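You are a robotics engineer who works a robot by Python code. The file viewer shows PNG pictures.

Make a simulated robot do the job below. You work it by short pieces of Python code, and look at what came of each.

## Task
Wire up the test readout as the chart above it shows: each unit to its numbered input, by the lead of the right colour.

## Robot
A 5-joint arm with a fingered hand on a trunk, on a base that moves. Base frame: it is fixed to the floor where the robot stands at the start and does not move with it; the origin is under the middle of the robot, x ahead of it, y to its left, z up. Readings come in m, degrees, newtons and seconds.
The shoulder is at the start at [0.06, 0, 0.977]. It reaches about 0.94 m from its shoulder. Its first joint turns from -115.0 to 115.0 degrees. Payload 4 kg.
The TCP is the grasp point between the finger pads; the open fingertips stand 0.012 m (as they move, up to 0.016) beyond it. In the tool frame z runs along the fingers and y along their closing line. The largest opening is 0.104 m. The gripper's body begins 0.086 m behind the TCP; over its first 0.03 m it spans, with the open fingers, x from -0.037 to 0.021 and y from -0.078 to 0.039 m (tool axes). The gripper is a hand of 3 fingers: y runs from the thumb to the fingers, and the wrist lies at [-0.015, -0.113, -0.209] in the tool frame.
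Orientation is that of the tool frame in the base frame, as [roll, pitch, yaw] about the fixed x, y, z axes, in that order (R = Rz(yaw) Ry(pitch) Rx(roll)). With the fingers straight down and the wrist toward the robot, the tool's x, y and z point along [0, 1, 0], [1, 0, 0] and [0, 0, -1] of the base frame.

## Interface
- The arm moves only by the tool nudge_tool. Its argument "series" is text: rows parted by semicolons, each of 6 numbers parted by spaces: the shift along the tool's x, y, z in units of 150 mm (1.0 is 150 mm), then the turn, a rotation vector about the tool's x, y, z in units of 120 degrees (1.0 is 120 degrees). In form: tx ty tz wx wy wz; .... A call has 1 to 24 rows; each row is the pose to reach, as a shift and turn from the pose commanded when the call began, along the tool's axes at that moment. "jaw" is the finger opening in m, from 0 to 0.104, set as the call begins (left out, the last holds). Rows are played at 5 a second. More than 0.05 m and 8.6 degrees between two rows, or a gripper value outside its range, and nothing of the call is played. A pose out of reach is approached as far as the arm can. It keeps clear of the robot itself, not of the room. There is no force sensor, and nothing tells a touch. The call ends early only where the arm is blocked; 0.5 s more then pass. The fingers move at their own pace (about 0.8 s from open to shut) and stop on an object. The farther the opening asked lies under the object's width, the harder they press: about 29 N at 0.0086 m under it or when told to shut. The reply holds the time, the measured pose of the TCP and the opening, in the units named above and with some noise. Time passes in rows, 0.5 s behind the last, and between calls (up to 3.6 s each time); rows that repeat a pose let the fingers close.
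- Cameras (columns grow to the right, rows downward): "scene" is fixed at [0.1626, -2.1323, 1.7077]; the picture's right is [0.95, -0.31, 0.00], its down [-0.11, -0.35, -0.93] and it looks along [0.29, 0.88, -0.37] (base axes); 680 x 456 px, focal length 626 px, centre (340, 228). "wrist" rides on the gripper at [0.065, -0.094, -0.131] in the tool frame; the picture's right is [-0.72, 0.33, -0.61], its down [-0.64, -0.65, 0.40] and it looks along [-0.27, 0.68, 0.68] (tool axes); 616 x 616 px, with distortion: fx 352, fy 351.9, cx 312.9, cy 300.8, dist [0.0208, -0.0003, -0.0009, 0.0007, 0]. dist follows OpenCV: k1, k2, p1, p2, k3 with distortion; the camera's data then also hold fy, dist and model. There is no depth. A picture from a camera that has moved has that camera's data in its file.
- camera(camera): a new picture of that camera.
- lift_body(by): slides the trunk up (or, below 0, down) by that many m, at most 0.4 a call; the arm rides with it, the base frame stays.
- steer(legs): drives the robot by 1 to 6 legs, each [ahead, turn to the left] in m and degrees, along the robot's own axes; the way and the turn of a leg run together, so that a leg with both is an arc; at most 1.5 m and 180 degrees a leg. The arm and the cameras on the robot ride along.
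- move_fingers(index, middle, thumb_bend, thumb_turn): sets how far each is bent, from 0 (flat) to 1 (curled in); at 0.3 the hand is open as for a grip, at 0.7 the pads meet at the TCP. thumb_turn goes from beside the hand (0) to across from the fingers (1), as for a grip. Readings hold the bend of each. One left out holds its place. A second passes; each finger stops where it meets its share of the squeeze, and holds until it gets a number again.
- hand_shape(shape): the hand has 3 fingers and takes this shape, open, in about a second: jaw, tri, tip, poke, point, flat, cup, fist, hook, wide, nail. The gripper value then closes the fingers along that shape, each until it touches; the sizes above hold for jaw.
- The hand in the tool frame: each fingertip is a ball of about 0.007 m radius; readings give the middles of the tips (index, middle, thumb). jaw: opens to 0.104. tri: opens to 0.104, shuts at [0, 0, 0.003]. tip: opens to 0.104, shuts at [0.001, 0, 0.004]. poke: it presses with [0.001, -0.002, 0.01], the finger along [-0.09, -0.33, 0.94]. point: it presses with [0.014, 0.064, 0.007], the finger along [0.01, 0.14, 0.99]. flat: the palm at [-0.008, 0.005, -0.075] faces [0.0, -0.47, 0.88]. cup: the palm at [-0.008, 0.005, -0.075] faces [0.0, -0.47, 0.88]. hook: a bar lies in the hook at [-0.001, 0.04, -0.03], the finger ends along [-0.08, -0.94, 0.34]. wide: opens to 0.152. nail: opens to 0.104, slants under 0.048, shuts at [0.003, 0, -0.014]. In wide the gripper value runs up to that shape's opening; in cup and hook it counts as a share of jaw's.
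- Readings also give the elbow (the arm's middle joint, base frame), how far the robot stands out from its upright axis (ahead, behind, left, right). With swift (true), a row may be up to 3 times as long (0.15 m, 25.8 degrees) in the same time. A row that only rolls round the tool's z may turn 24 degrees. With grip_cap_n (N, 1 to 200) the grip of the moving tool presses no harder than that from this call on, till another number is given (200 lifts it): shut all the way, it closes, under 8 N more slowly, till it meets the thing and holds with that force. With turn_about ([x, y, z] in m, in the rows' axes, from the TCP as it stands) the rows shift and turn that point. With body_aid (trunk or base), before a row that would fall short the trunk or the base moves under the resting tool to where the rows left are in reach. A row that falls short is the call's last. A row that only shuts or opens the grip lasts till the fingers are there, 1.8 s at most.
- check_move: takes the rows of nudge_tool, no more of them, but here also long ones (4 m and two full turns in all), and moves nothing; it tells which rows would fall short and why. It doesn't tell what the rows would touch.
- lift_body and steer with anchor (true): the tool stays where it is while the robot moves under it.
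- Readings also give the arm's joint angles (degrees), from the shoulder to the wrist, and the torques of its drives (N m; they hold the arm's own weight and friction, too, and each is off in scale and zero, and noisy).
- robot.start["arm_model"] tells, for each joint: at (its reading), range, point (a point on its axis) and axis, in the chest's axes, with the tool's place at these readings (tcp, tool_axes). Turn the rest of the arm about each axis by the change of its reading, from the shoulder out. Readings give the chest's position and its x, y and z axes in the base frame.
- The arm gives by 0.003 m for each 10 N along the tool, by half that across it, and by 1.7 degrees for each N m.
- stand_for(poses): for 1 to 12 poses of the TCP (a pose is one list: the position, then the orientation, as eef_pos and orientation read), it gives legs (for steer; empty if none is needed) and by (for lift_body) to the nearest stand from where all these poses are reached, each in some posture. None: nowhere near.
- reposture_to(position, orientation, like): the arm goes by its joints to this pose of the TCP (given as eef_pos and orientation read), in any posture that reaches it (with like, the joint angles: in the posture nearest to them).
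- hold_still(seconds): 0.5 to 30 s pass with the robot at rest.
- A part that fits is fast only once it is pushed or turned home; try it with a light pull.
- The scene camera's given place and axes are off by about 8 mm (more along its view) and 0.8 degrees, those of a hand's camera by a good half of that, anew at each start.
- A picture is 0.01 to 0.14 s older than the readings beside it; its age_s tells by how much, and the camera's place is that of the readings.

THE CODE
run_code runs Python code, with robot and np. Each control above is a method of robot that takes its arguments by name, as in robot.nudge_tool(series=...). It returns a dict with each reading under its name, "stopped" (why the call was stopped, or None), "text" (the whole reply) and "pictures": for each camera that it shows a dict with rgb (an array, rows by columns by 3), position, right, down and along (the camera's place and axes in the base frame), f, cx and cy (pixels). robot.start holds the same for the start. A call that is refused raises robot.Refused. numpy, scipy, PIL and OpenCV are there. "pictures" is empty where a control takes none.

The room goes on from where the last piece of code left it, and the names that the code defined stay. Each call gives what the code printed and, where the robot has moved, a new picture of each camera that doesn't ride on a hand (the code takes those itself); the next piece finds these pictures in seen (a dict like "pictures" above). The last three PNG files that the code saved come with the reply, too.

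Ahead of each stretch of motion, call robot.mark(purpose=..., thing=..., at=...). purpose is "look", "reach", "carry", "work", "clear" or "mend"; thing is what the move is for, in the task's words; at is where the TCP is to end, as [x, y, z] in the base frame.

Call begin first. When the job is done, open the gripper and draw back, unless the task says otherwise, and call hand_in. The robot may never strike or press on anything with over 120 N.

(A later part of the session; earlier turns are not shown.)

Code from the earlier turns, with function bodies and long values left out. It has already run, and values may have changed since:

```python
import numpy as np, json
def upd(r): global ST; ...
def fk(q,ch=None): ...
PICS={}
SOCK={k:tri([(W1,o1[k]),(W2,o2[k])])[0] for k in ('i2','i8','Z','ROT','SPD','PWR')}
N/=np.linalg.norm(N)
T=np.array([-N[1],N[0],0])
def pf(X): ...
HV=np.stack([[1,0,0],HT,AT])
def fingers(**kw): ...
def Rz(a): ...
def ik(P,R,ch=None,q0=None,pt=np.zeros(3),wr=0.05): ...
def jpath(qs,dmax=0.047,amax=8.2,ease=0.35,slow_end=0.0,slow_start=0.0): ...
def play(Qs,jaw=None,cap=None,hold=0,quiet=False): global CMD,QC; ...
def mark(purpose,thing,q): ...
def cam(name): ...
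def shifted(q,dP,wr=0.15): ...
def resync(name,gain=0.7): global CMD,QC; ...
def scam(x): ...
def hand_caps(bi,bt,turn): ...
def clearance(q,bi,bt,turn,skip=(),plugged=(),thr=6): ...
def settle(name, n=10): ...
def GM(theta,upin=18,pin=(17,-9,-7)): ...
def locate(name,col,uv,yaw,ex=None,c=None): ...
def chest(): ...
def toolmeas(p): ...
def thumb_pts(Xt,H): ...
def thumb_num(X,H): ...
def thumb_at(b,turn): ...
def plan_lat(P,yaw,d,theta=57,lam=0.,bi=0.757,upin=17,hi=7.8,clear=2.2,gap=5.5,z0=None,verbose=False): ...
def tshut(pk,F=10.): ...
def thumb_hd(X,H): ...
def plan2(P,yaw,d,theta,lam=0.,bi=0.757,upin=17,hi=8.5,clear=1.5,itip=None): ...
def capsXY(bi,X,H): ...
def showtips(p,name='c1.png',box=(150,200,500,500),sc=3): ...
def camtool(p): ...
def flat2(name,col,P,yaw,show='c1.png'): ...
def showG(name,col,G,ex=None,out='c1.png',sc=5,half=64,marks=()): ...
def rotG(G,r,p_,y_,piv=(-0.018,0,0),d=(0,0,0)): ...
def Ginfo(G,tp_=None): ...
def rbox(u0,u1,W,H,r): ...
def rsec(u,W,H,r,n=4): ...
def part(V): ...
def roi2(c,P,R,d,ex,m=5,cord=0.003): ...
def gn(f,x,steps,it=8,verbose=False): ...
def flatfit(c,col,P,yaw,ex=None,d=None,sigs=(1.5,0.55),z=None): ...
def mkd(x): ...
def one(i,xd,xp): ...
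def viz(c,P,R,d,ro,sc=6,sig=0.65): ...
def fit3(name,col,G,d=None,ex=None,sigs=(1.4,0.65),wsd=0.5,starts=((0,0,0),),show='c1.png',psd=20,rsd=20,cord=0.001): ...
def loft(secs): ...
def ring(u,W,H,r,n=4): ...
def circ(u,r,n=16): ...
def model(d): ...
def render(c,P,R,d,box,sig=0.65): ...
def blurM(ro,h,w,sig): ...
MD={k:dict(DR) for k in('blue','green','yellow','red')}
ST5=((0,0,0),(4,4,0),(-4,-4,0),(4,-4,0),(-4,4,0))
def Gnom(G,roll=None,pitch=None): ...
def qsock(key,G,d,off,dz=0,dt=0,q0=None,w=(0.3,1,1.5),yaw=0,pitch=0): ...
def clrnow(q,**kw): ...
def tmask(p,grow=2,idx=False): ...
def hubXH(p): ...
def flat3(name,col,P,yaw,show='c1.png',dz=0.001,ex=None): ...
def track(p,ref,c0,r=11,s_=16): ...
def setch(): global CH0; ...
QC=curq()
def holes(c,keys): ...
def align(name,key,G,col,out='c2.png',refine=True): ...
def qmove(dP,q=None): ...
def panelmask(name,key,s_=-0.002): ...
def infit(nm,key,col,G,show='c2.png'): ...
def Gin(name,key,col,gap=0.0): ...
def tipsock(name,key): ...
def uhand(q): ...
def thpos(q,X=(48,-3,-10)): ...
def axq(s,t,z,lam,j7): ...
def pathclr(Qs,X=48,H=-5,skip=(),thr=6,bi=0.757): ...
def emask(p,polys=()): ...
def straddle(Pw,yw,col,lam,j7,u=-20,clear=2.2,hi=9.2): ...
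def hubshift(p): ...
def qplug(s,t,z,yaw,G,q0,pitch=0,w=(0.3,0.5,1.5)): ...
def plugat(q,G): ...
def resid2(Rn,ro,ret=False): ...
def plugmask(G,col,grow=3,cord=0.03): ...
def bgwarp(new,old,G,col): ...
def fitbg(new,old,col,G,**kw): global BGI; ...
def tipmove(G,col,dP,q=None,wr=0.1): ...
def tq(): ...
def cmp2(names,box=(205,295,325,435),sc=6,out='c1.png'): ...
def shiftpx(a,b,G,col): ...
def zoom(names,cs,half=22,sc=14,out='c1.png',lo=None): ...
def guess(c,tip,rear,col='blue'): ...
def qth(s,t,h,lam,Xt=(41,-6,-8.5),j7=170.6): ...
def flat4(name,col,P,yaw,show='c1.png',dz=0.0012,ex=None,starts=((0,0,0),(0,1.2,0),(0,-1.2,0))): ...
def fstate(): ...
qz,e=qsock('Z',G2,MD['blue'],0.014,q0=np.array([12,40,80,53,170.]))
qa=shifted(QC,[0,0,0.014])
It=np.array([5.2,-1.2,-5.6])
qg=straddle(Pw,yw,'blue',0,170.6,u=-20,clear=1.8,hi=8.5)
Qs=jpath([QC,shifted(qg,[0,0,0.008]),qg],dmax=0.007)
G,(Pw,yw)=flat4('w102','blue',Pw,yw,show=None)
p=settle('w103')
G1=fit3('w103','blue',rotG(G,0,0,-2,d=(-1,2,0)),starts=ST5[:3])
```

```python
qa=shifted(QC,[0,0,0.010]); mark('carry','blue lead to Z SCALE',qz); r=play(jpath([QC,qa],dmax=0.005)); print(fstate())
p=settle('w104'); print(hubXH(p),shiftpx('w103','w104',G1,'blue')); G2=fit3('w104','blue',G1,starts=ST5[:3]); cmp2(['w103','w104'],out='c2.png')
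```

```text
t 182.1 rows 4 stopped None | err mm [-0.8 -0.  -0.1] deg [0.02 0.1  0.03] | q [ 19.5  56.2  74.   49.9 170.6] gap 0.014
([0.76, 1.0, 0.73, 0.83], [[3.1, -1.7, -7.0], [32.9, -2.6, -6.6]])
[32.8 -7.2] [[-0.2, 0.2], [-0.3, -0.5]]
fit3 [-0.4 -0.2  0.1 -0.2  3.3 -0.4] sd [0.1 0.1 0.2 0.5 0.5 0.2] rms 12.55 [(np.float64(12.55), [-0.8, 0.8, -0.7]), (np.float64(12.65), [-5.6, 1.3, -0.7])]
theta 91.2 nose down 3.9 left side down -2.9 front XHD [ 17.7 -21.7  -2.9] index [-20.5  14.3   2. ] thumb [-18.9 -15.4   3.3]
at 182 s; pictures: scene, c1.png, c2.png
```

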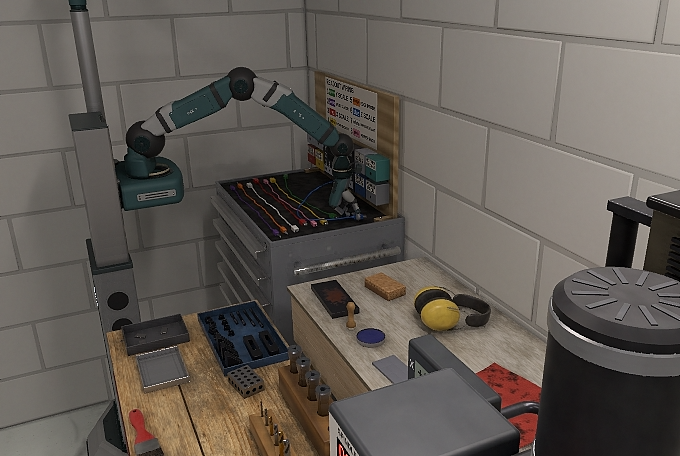

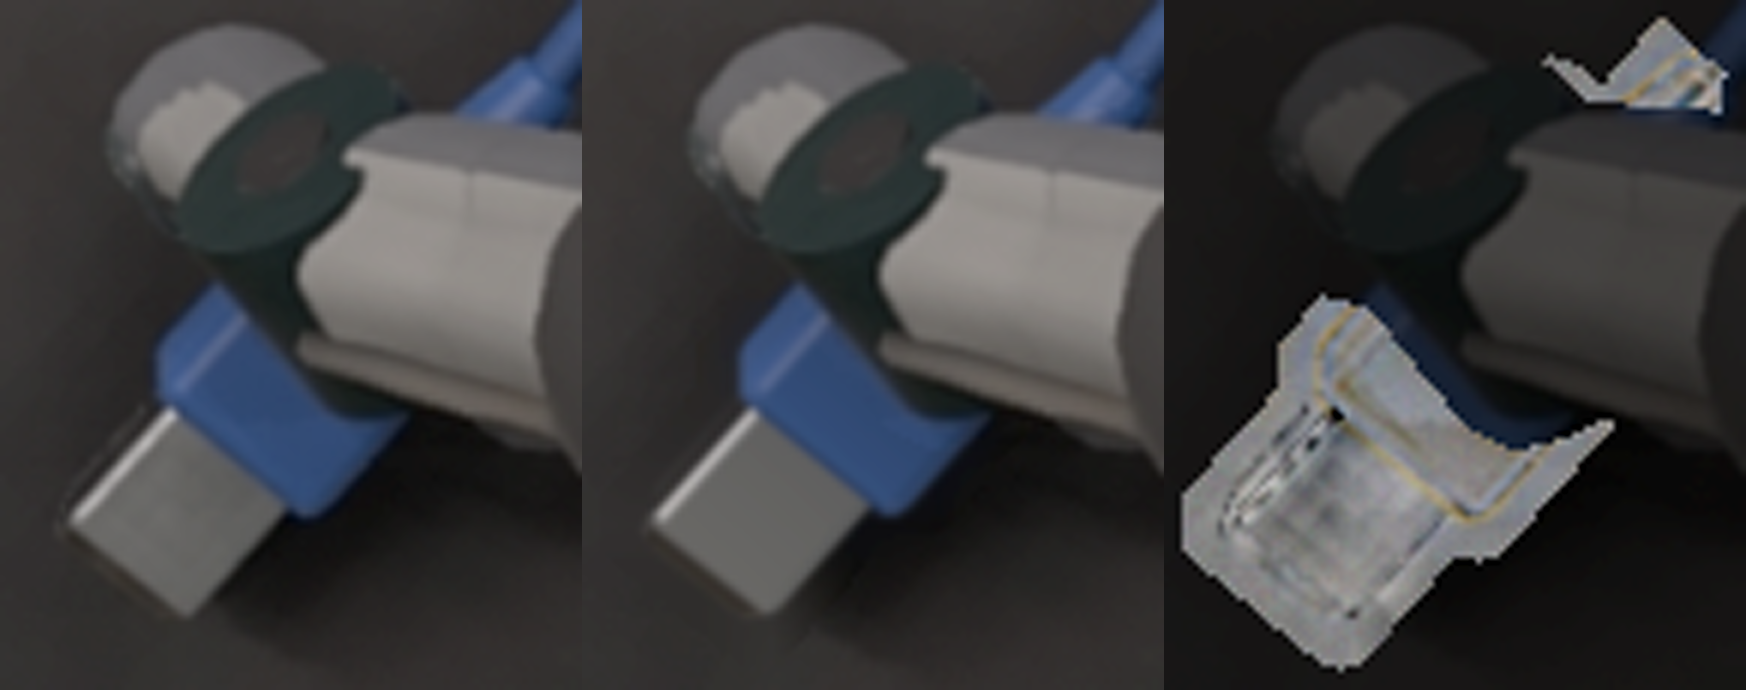

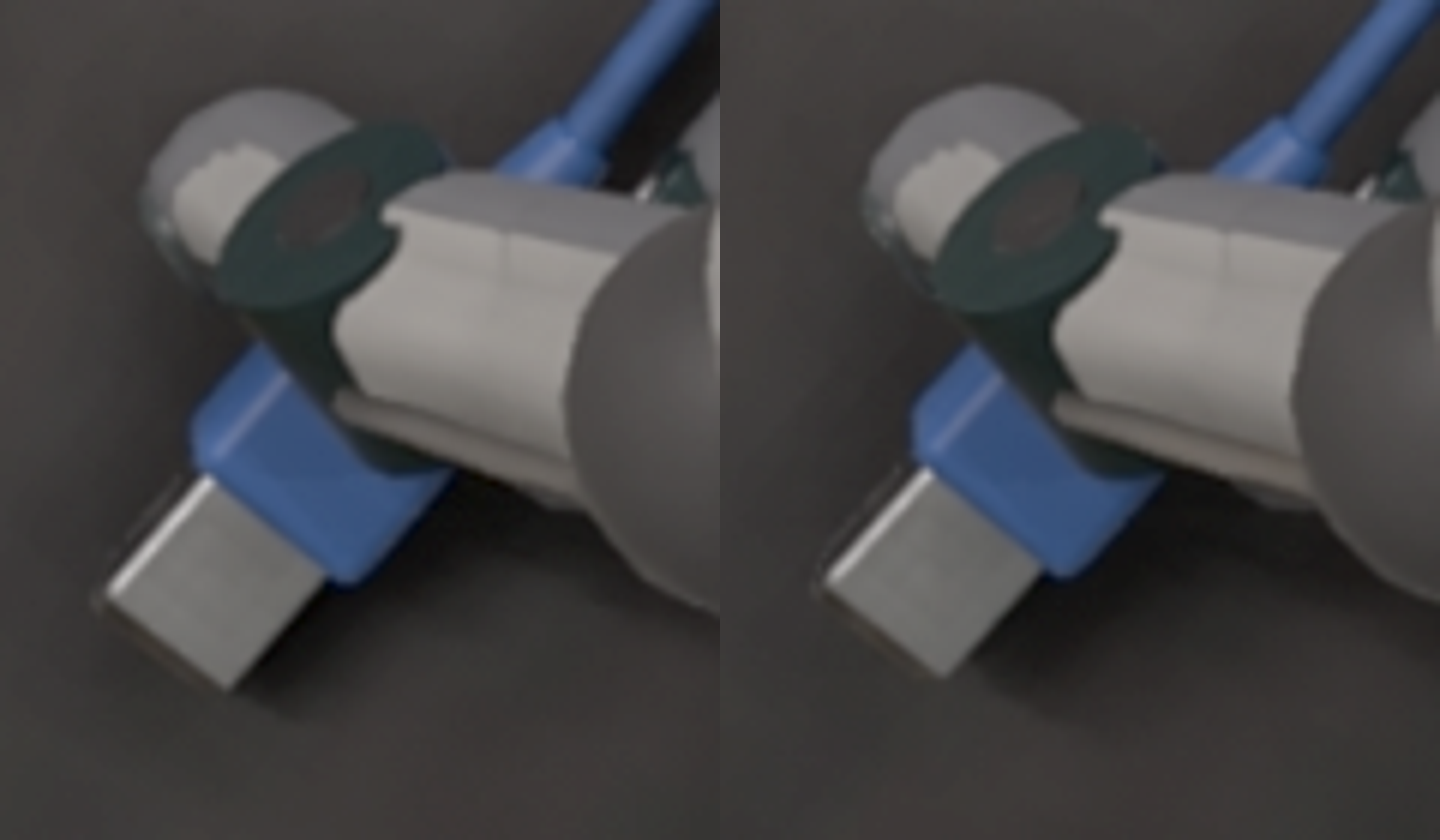

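```python
def carry(G,col,key,vias,off=0.012,q0=None,dmax=0.025,skip=(),thing='',go=True,amax=8.2):
    qs=[QC]
    for v in vias:
        q,e=qplug(*v,G,qs[-1]); qs.append(q); print(v,q.round(1),e)
    qz,e=qsock(key,G,MD[col],off,q0=qs[-1]); print(key,qz.round(1),e); qs.append(qz)
    Qs=jpath(qs,dmax=dmax,slow_start=0.008,slow_end=0.008,amax=amax); print(len(Qs),pathclr(Qs,34,-4,skip=skip,thr=6))
    if go: mark('carry',thing,qz); play(Qs); print(fstate())
    return Qs
G2n=Gnom(G2,roll=-1.2,pitch=1.5)
carry(G2n,'blue','Z',[(-0.042,-0.38,1.06,-5)],skip=('blueL',),thing='blue lead to Z SCALE')
p=settle('w105'); print(hubXH(p),shiftpx('w104','w105',G2,'blue')); holes(cam('w105'),['Z','ROT']); G3=fitbg('w105','w96','blue',G2n,starts=ST5); e=align('w105','Z',G3,'blue')
```

```text
(-0.042, -0.38, 1.06, -5) [ 16.1  44.3  81.6  52.4 167.6] [ 0.9 -0.1  0. ]
Z [ 10.6  40.5  79.6  58.4 168.2] [ 0.9 -0.   0. ]
9 []
t 184.4 rows 9 stopped None | err mm [-0.   0.8 -0.1] deg [ 0.06 -0.02 -0.19] | q [ 10.5  40.3  79.8  58.3 168.5] gap 0.014
([0.76, 1.0, 0.73, 0.83], [[3.1, -1.7, -7.0], [32.9, -2.6, -6.6]])
settled after 4
[32.5 -6.9] [[0.1, -0.2], [0.0, 0.2]]
Z [208.9 419.6] [1.38 1.03] [ 0.8  0.  12.9  8.4]
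ROT [ 36.7 295.9] [2.53 2.16] [ 1.2  0.3 12.6  8.3]
bg shift [ 0.   -0.86  0.94] rms 4.1
fit3 [ 0.1  0.1 -0.   1.6 -0.3 -0. ] sd [0.1 0.1 0.3 0.4 0.5 0.2] rms 12.50 [(np.float64(12.5), [1.7, -0.1, 0.0]), (np.float64(12.51), [1.4, 0.0, -0.0]), (np.float64(12.51), [2.0, 0.1, 0.1]), (np.float64(12.58), [-3.8, -0.9, -0.0])]
theta 91.4 nose down 1.2 left side down -2.8 front XHD [ 17.7 -21.8  -3.7] index [-20.5  14.2   2.2] thumb [-18.9 -15.5   3.3]
tip - socket (s,t,z) mm [-11.9   1.4  -0. ] plug ypr [-0.2 -0.4  2.6]
at 184 s; pictures: scene, c1.png, c2.png
```

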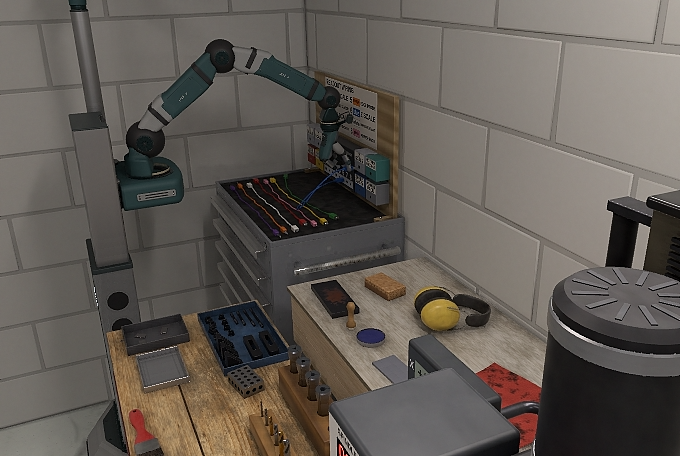

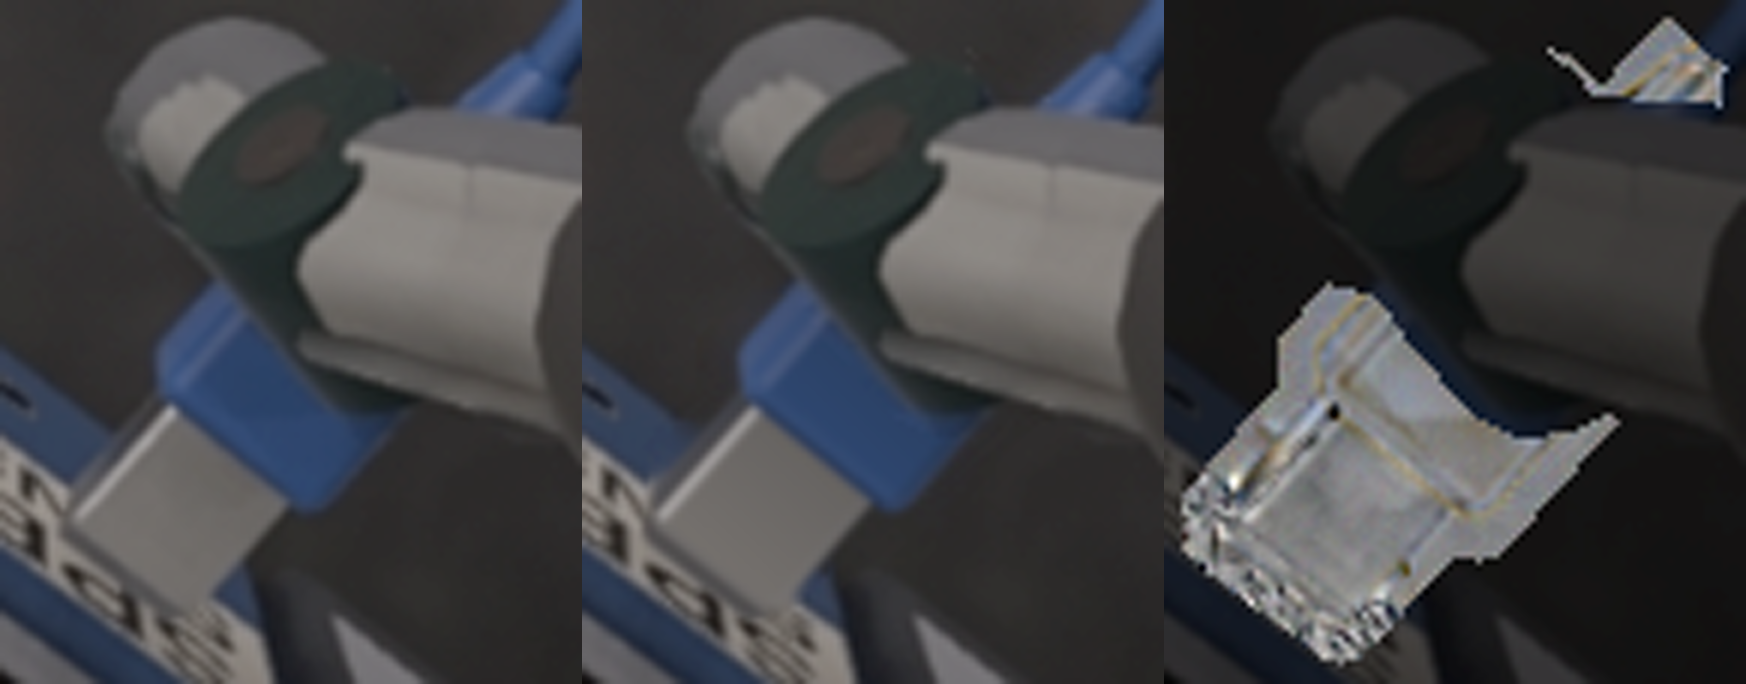

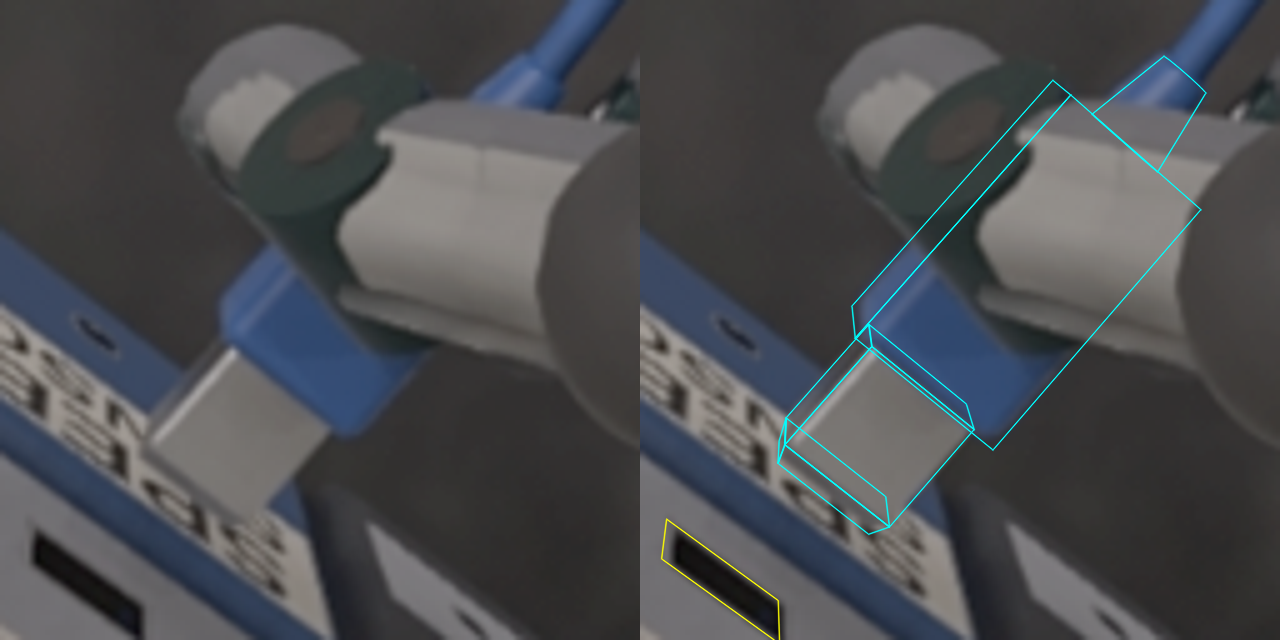

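```python
def glide(G,col,pts,q=None):
    "rows that move the nose tip by the given (s,t,z) offsets in mm from where it is commanded now"
    q=QC if q is None else q; return [tipmove(G,col,(a*N+b*T+np.array([0,0,c_]))/1000,q) for a,b,c_ in pts]
def check(name,ref,G,col,key,others=(),sc=6):
    p=settle(name); sh=shiftpx(ref,name,G,col); print('tq',tq(),'hub',hubXH(p),'slip',sh,fstate())
    Pt,Rt=toolmeas(p); tip=Pt+Rt@(G[0]+G[1]@[MD[col]['Ln'],0,0]); print('tip-socket without slip',((pf(tip)-pf(SOCK[key]))*1000).round(1)); holes(cam(name),others); cmp2([ref,name],box=(195,290,325,435),sc=sc)
G4=G3; Qs=glide(G4,'blue',[(4,-0.6,-0.2),(8,-0.6,-0.2),(11,-0.6,-0.2),(13,-0.6,-0.2),(14.5,-0.6,-0.2),(15.8,-0.6,-0.2)])
mark('work','blue plug into Z SCALE',Qs[-1]); r=play(Qs); check('w106','w105',G4,'blue','Z',['ROT'])
```

```text
t 186.1 rows 6 stopped None | err mm [-0.8 -0.3  1. ] deg [ 0.05 -0.07 -0.19] | q [ 10.3  42.9  75.2  60.2 168.7] gap 0.0139
tq [  1.   -21.76  -8.18  -0.52  -0.19] hub [32.6 -6.8] slip [[-0.5, -0.1], [-0.7, 0.1]] ([0.76, 1.0, 0.73, 0.83], [[3.1, -1.7, -7.0], [32.9, -2.6, -6.6]])
tip-socket without slip [ 2.8 -0.   0.8]
ROT [ 69.2 270.2] [0.3  1.18] [ 0.7  1.2 12.6  7.8]
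at 186 s; pictures: scene, c1.png
```

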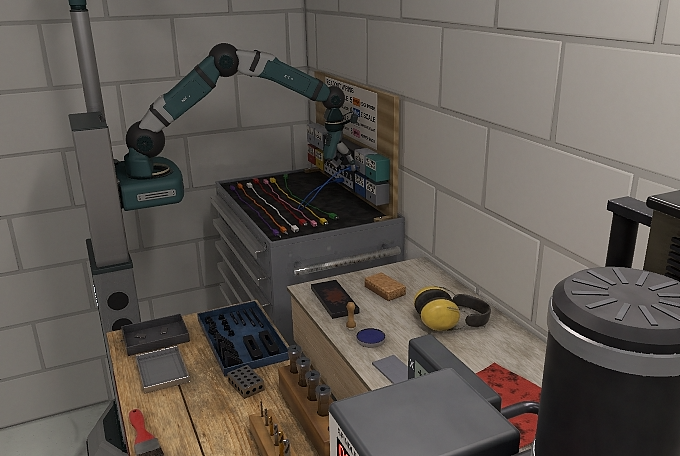

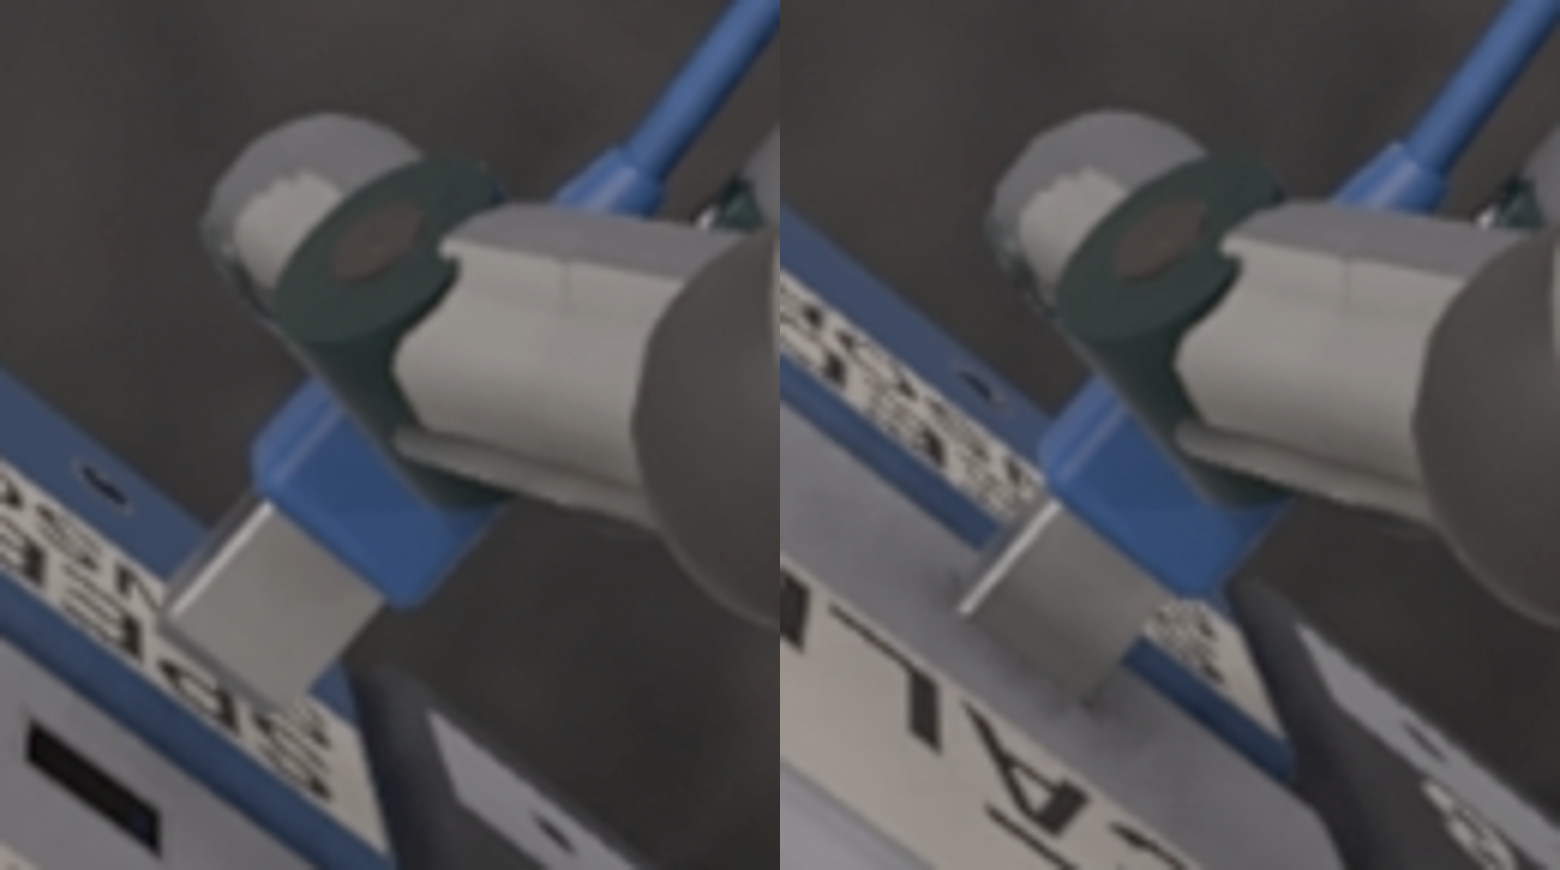

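```python
Qs=glide(G4,'blue',[(1.3,0,-0.2),(2.6,0,-0.3),(4,0,-0.3)])
r=play(Qs); check('w107','w106',G4,'blue','Z',['ROT'])
```

```text
t 187.1 rows 3 stopped None | err mm [-2.3 -0.9  1.8] deg [ 0.02 -0.17 -0.34] | q [ 10.3  43.5  74.1  60.7 168.8] gap 0.0142
tq [  0.98 -21.92  -8.61  -0.94  -0.31] hub [32.3 -5.6] slip [[-2.2, -0.5], [-2.5, 0.2]] ([0.76, 1.0, 0.75, 0.84], [[3.1, -1.7, -7.0], [32.1, -1.3, -5.6]])
tip-socket without slip [ 5.6 -0.6  1.8]
ROT [ 76.6 266.4] [ 1.11 -0.67] [-0.4 -2.1 12.8  8. ]
at 187 s; pictures: scene, c1.png
```

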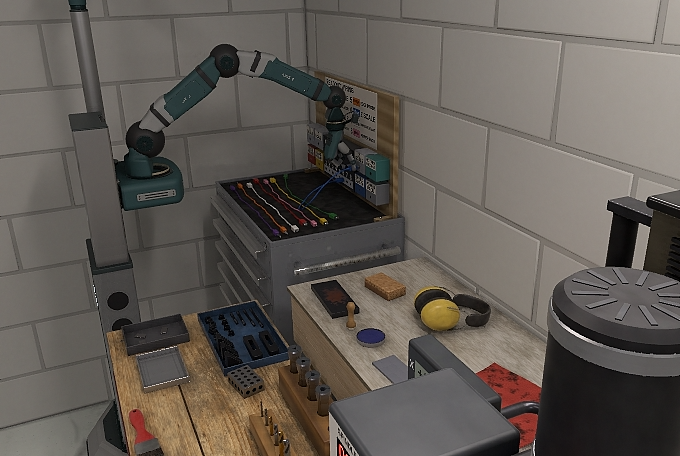

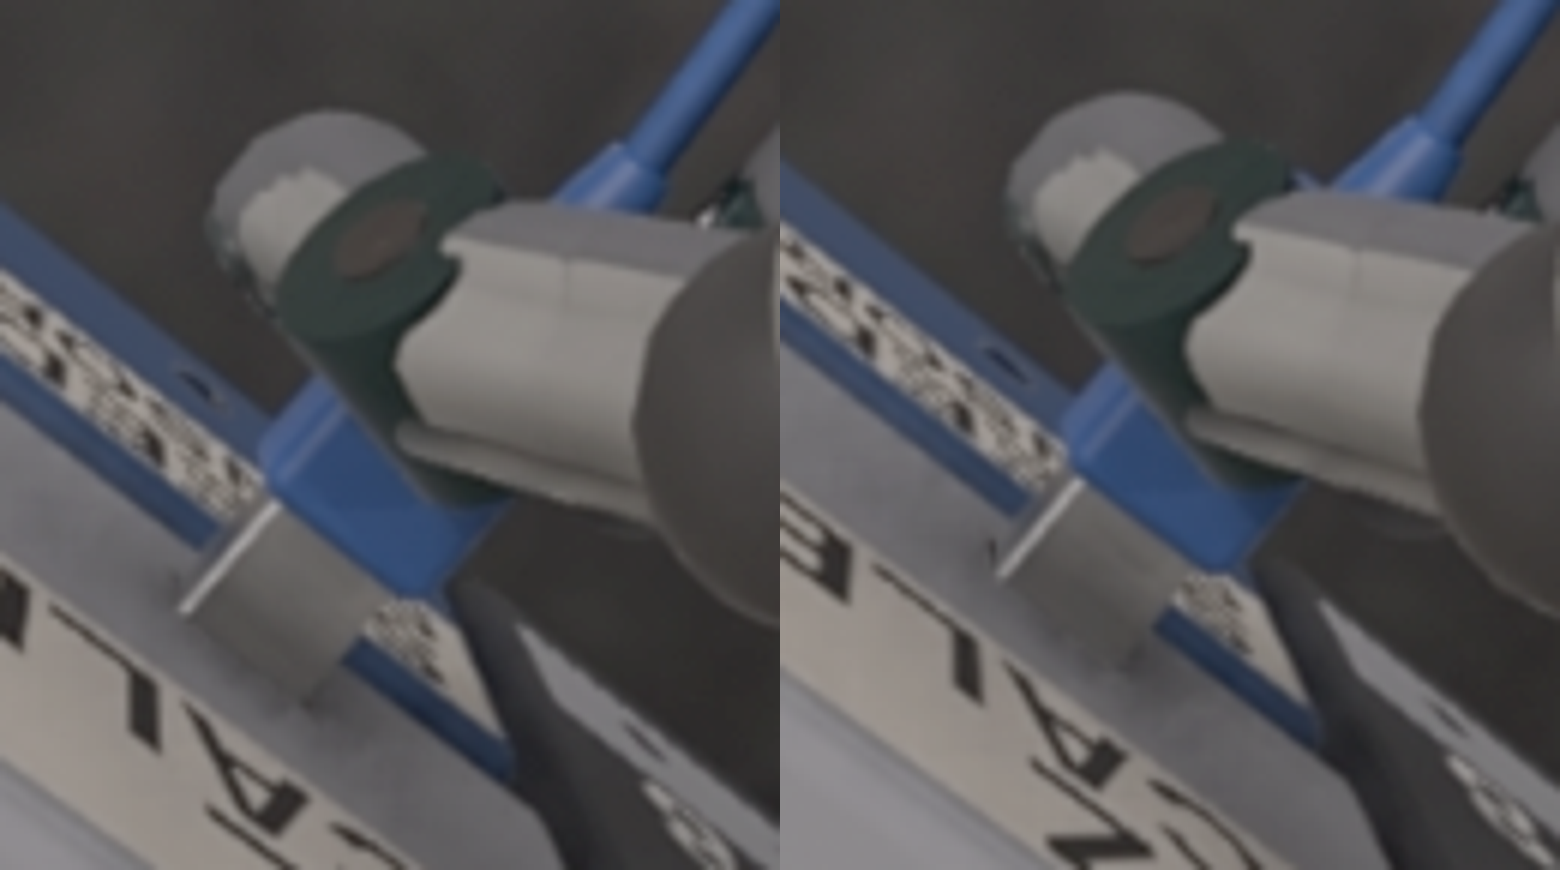

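```python
r=fingers(thumb_turn=0.845); check('w108','w107',G4,'blue','Z',['ROT'])
```

```text
bend [0.75, 1.0, 0.72, 0.84] stopped None gap 0.0123 
 tips tool [[4.6, -3.8, -3.0], [-10.1, -7.4, -57.3], [32.0, -4.6, -1.8]] 
 XHD [[4.6, -1.2, -4.7], [-10.1, 28.6, -50.2], [32.0, -2.6, -4.2]]
tq [ -0.65 -22.89  -7.88  -0.73  -0.43] hub [30.5 -5.8] slip [[0.6, -1.4], [0.1, 1.1]] ([0.75, 1.0, 0.72, 0.84], [[4.6, -1.2, -4.7], [32.0, -2.6, -4.2]])
tip-socket without slip [ 6.7 -1.5  0.4]
ROT [ 78.6 266.3] [-0.31  1.77] [ 1.   2.8 12.5  7.6]
at 188 s; pictures: scene, c1.png
```

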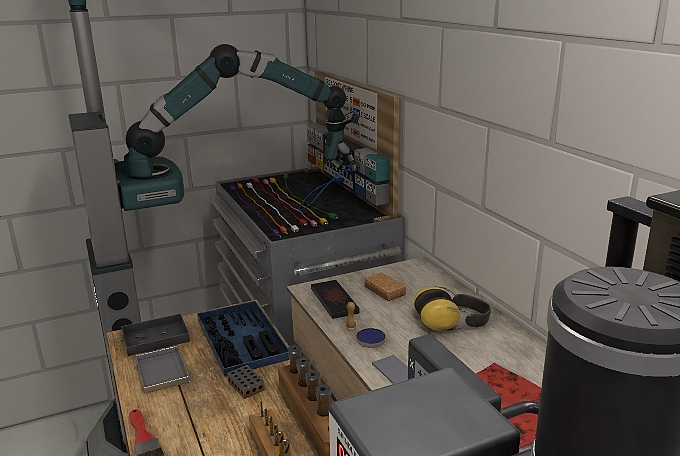

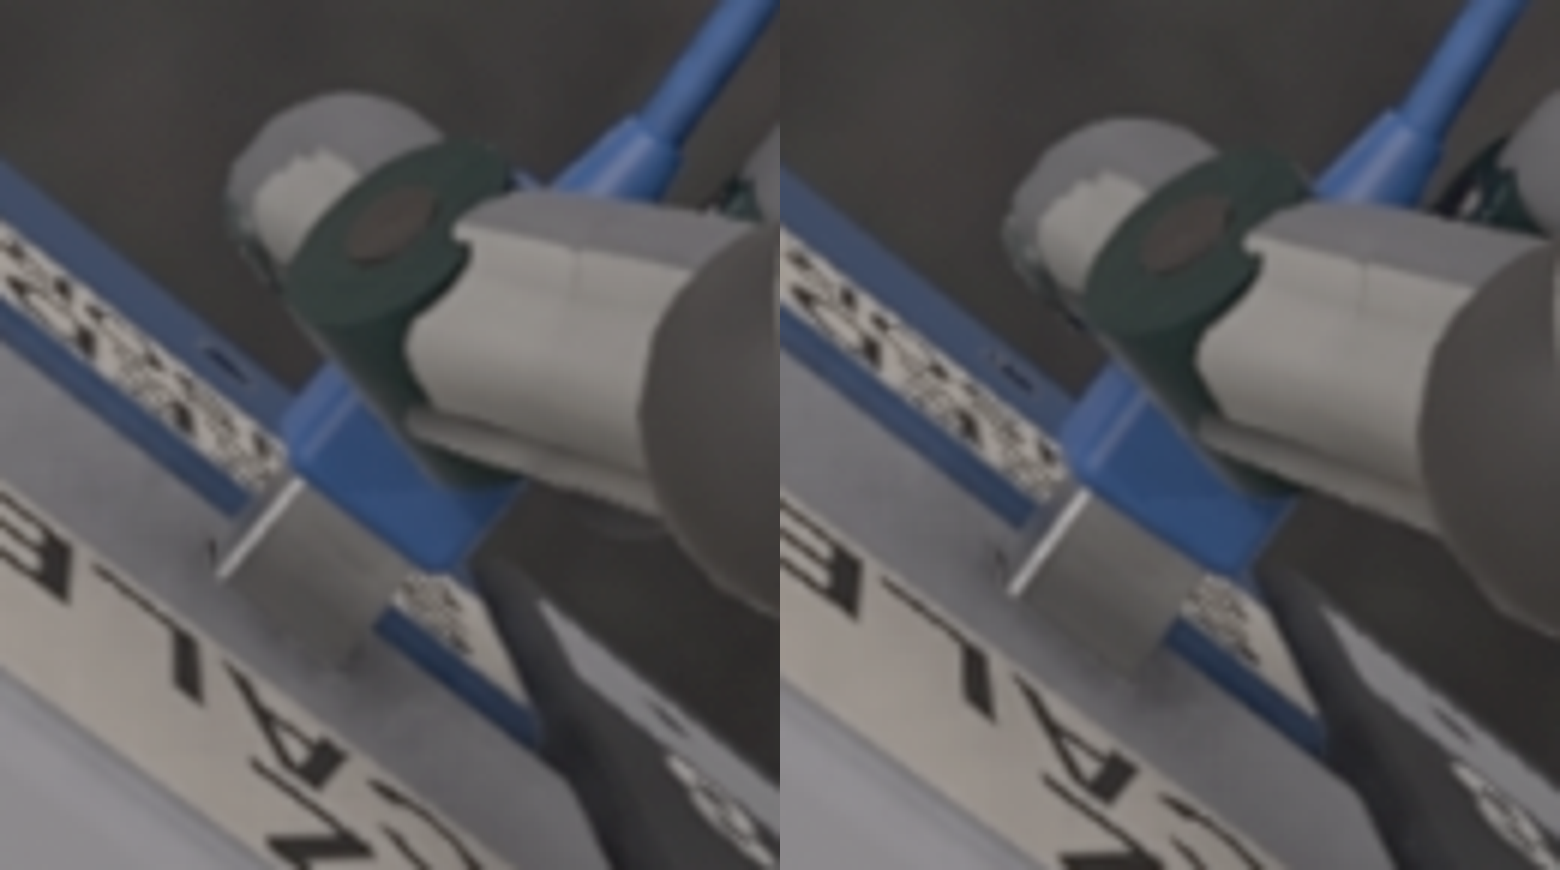

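```python
def glide2(G,col,pts,q=None):
    "as glide, with a turn (deg, to the left) about the nose tip as fourth number"
    q=QC if q is None else q; P,R=fk(q); pt=G[0]+G[1]@[MD[col]['Ln'],0,0]
    return [ik(P+R@pt+(a*N+b*T+np.array([0,0,c_]))/1000,Rz(y_)@R,q0=q,pt=pt,wr=0.03)[0] for a,b,c_,y_ in pts]
G5=rotG(G4,0,0,4.3,piv=(-0.0155,0,0),d=(-2.8,0,0))
Qs=glide2(G5,'blue',[(1,-1.0,0,-1.6),(2.8,-1.4,0,-2.4),(4.6,-1.4,0,-2.4),(6.4,-1.4,0,-2.4),(8,-1.4,0,-2.4)]); print(Qs[-1].round(1))
r=play(Qs); check('w109','w108',G5,'blue','Z',[])
```

```text
[ 10.   45.5  70.8  62.2 170.8]
t 189.7 rows 5 stopped None | err mm [-4.5 -1.1  1.3] deg [-0.02 -0.07 -0.72] | q [ 10.1  44.7  71.9  61.8 171.4] gap 0.0114
tq [ -1.46 -22.14  -9.6   -2.    -0.54] hub [27.8 -3.7] slip [[-1.8, 1.5], [-2.4, 0.8]] ([0.75, 1.0, 0.75, 0.86], [[3.8, -0.6, -4.5], [29.6, 0.5, -2.2]])
tip-socket without slip [ 8.  -0.4  1.2]
at 190 s; pictures: scene, c1.png
```

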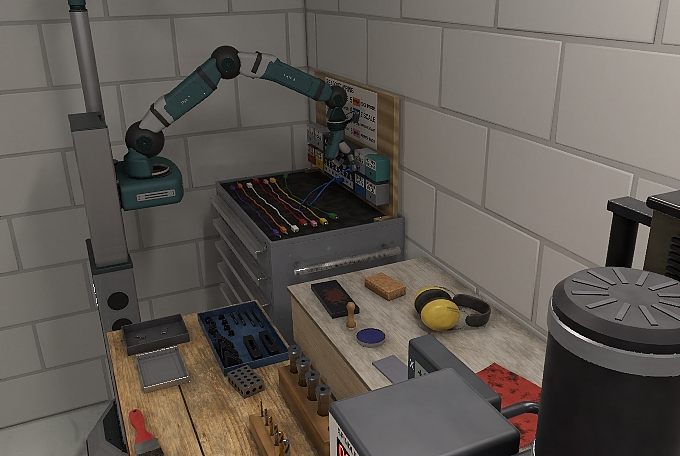

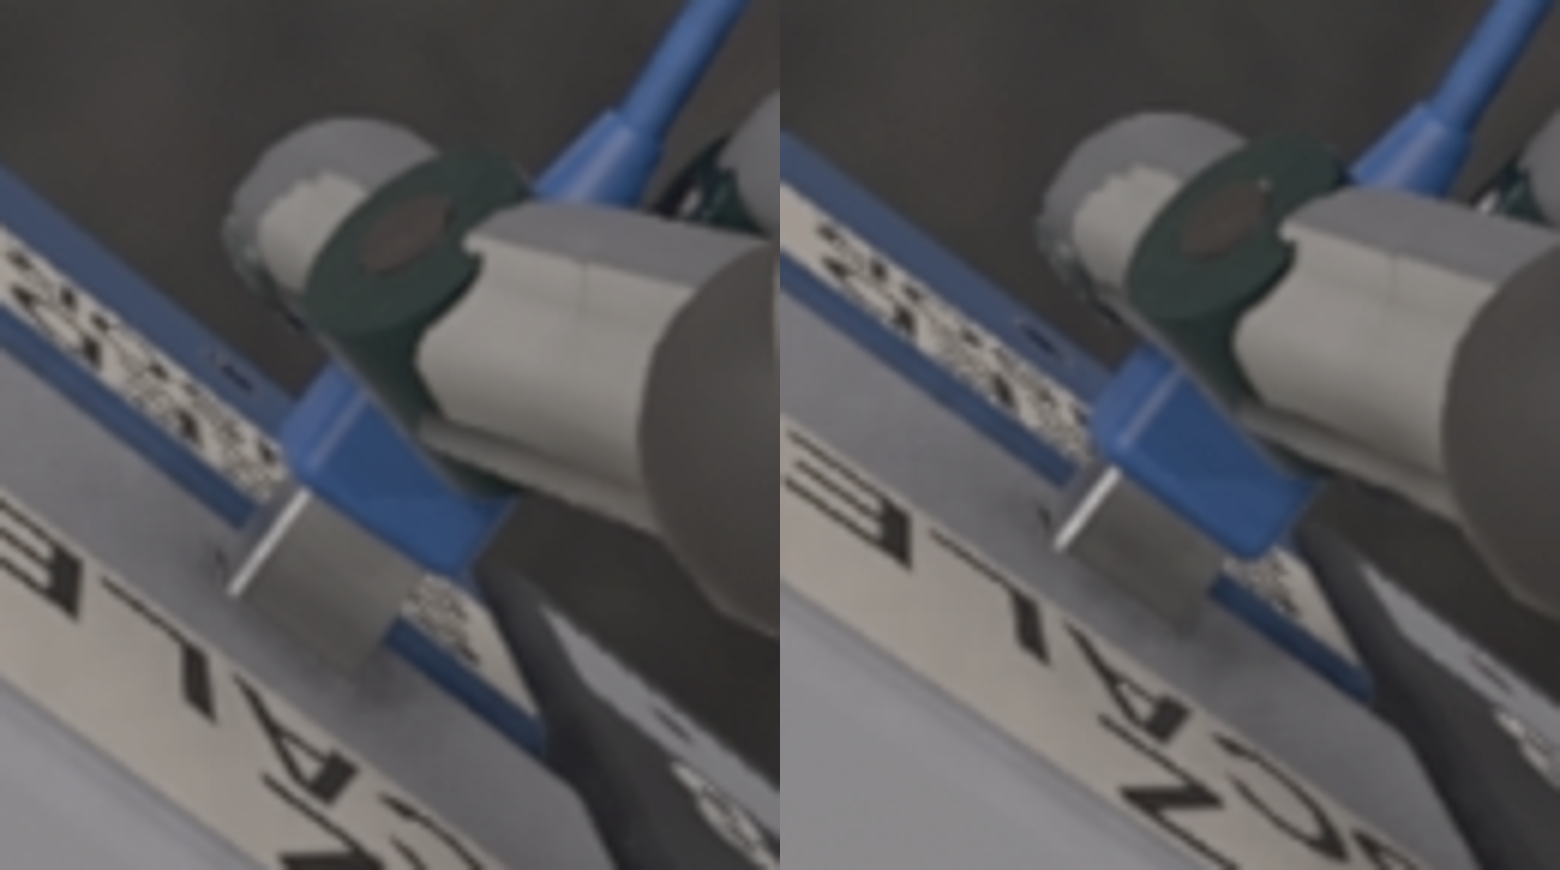

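```python
Qs=glide2(G5,'blue',[(0.6,-0.9,-0.2,0),(2,-1.2,-0.4,0),(3.5,-1.2,-0.4,0),(5,-1.2,-0.4,0)]); print(Qs[-1].round(1))
r=play(Qs); check('w110','w109',G5,'blue','Z',[])
```

```text
[ 10.   46.5  69.1  62.9 170.8]
t 191.0 rows 4 stopped None | err mm [-7.1 -0.8  2. ] deg [-0.01  0.08 -0.82] | q [ 10.1  45.5  70.6  62.5 171.5] gap 0.0122
settled after 3
tq [ -0.04 -23.26 -12.09  -3.44  -0.55] hub [30.7 -4.2] slip [[-0.9, -3.7], [-1.2, -0.3]] ([0.75, 1.0, 0.77, 0.85], [[5.8, -0.7, -4.2], [32.4, -2.0, -3.9]])
tip-socket without slip [10.4 -1.2  1.8]
at 191 s; pictures: scene, c1.png
```

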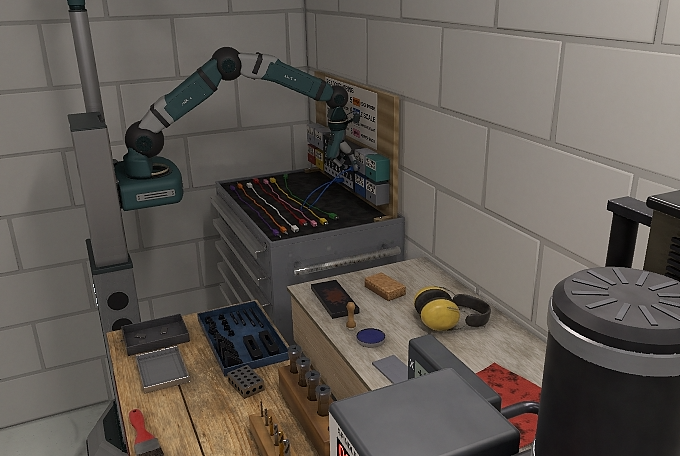

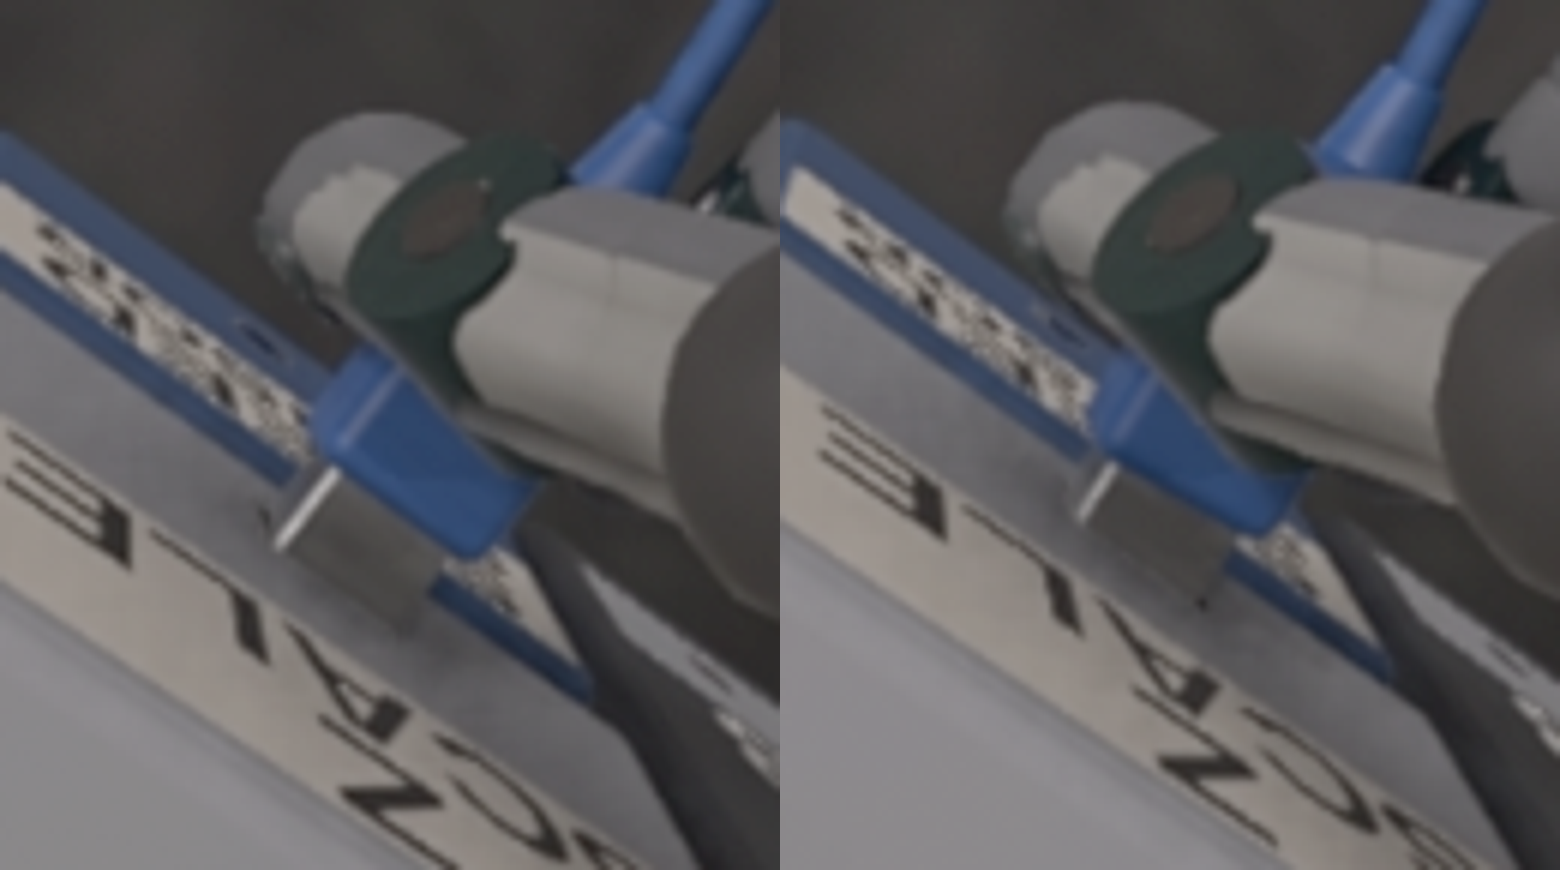

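```python
G6=rotG(G5,0,0,4.7,piv=(-0.001,0,0),d=(-3.6,0.5,0)); Gx=infit('w110','Z','blue',G6); 
G109=infit('w109','Z','blue',rotG(G5,0,0,-1.2,piv=(-0.001,0,0),d=(-2.4,0.8,0)),show='c3.png')
print(tipsock('w110','Z'))
```

```text
fit3 [ 1.  -0.6  0.  -3.1 -0.6  0.6] sd [0.4 0.6 0.7 3.4 2.8 1.9] rms 26.92 []
theta 81.8 nose down 0.1 left side down 0.1 front XHD [ 16.4 -16.4  -4.1] index [-14.   12.7   0.1] thumb [-16.6 -13.8  -0.3]
tip - socket (s,t,z) mm [7.8 0.1 2.3] plug ypr [ 6.6 -1.4 -0.5]
fit3 [ 1.  -0.5 -0.  -2.   0.1  0.7] sd [0.7 0.5 0.9 4.1 5.1 2. ] rms 35.33 []
theta 87.6 nose down 1.1 left side down -0.8 front XHD [ 16.  -17.6  -3.8] index [-16.4  12.9   0.2] thumb [-18.7 -12.9  -1.8]
tip - socket (s,t,z) mm [ 6.6 -0.   1.1] plug ypr [ 0.9 -0.5  0.5]
[[-20.3, 9.7, 1.5], [-19.8, -17.0, 1.4]]
at 191 s; pictures: c2.png, c3.png
```

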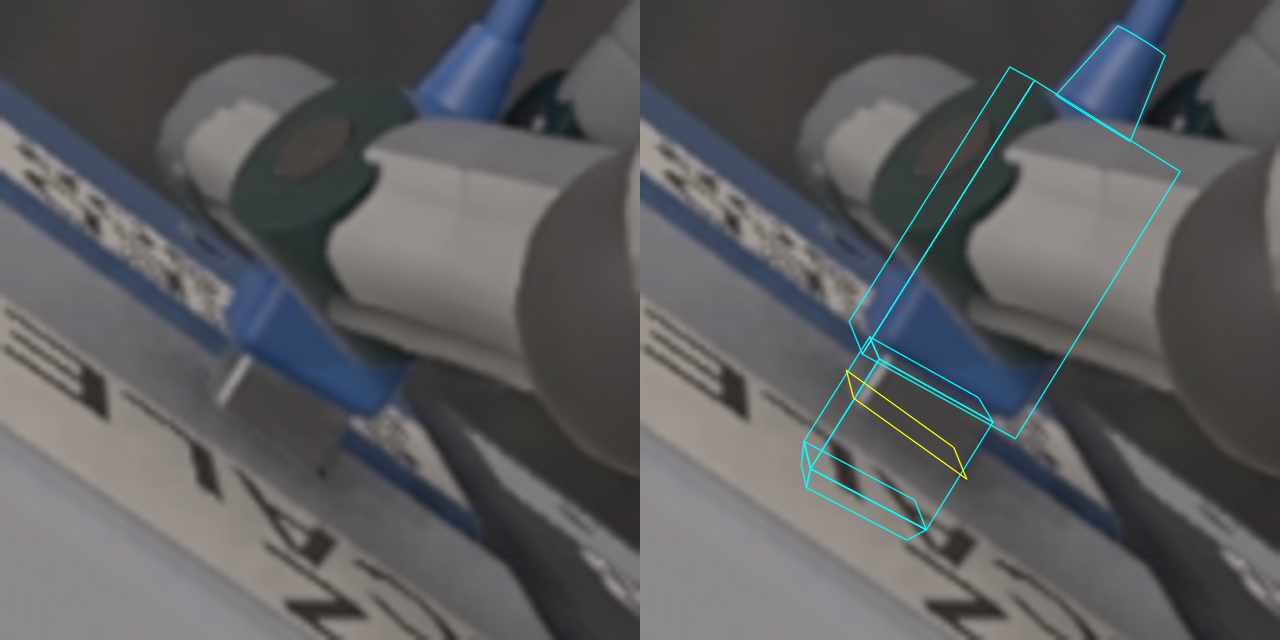

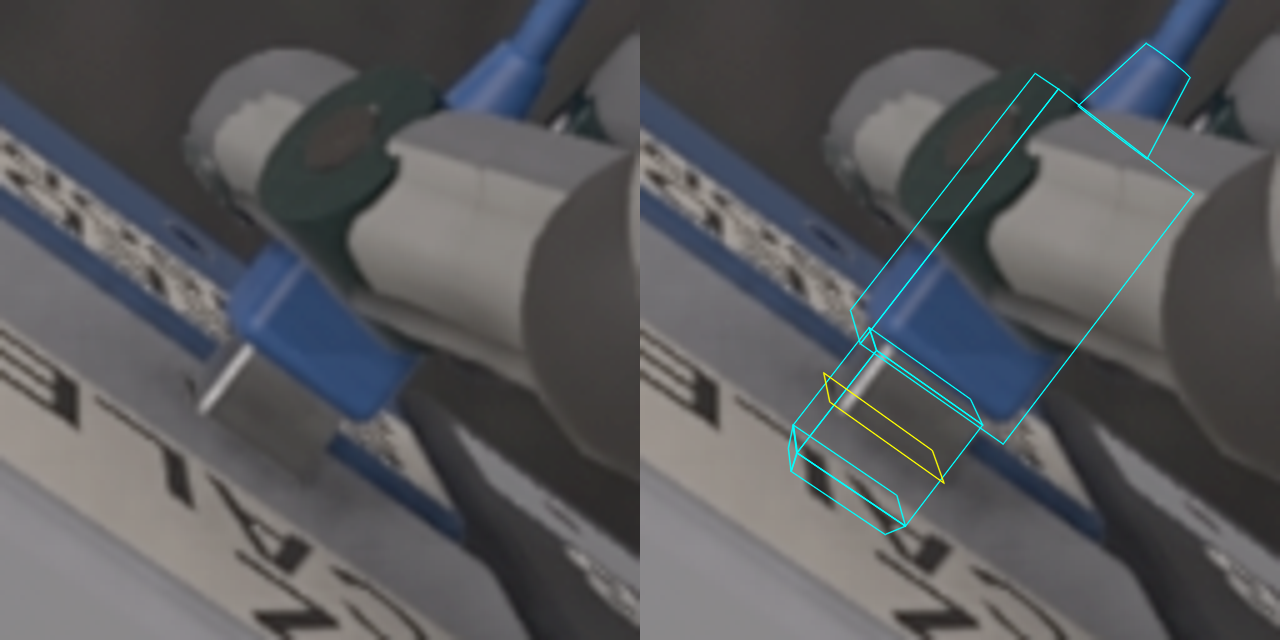

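```python
G6=Gx; Qs=glide2(G6,'blue',[(-0.8,1.2,0,0),(-0.8,2.4,0,0),(-0.5,3.2,0,0)])
r=play(Qs); check('w111','w110',G6,'blue','Z',[]); print(tipsock('w111','Z'))
```

```text
t 192.1 rows 3 stopped None | err mm [-4.4 -2.5  4.6] deg [ 0.03 -0.27 -0.55] | q [  9.9  45.3  70.6  62.3 171.2] gap 0.0125
settled after 2
tq [ -3.73 -20.02  -8.99  -1.75  -0.76] hub [29.9 -2.9] slip [[-1.7, 0.6], [-2.0, -0.7]] ([0.75, 1.0, 0.79, 0.85], [[5.3, -0.4, -4.3], [33.0, 0.6, -3.4]])
tip-socket without slip [9.8 1.3 4.6]
[[-18.7, 11.2, 3.8], [-20.2, -16.5, 3.0]]
at 192 s; pictures: scene, c1.png
```

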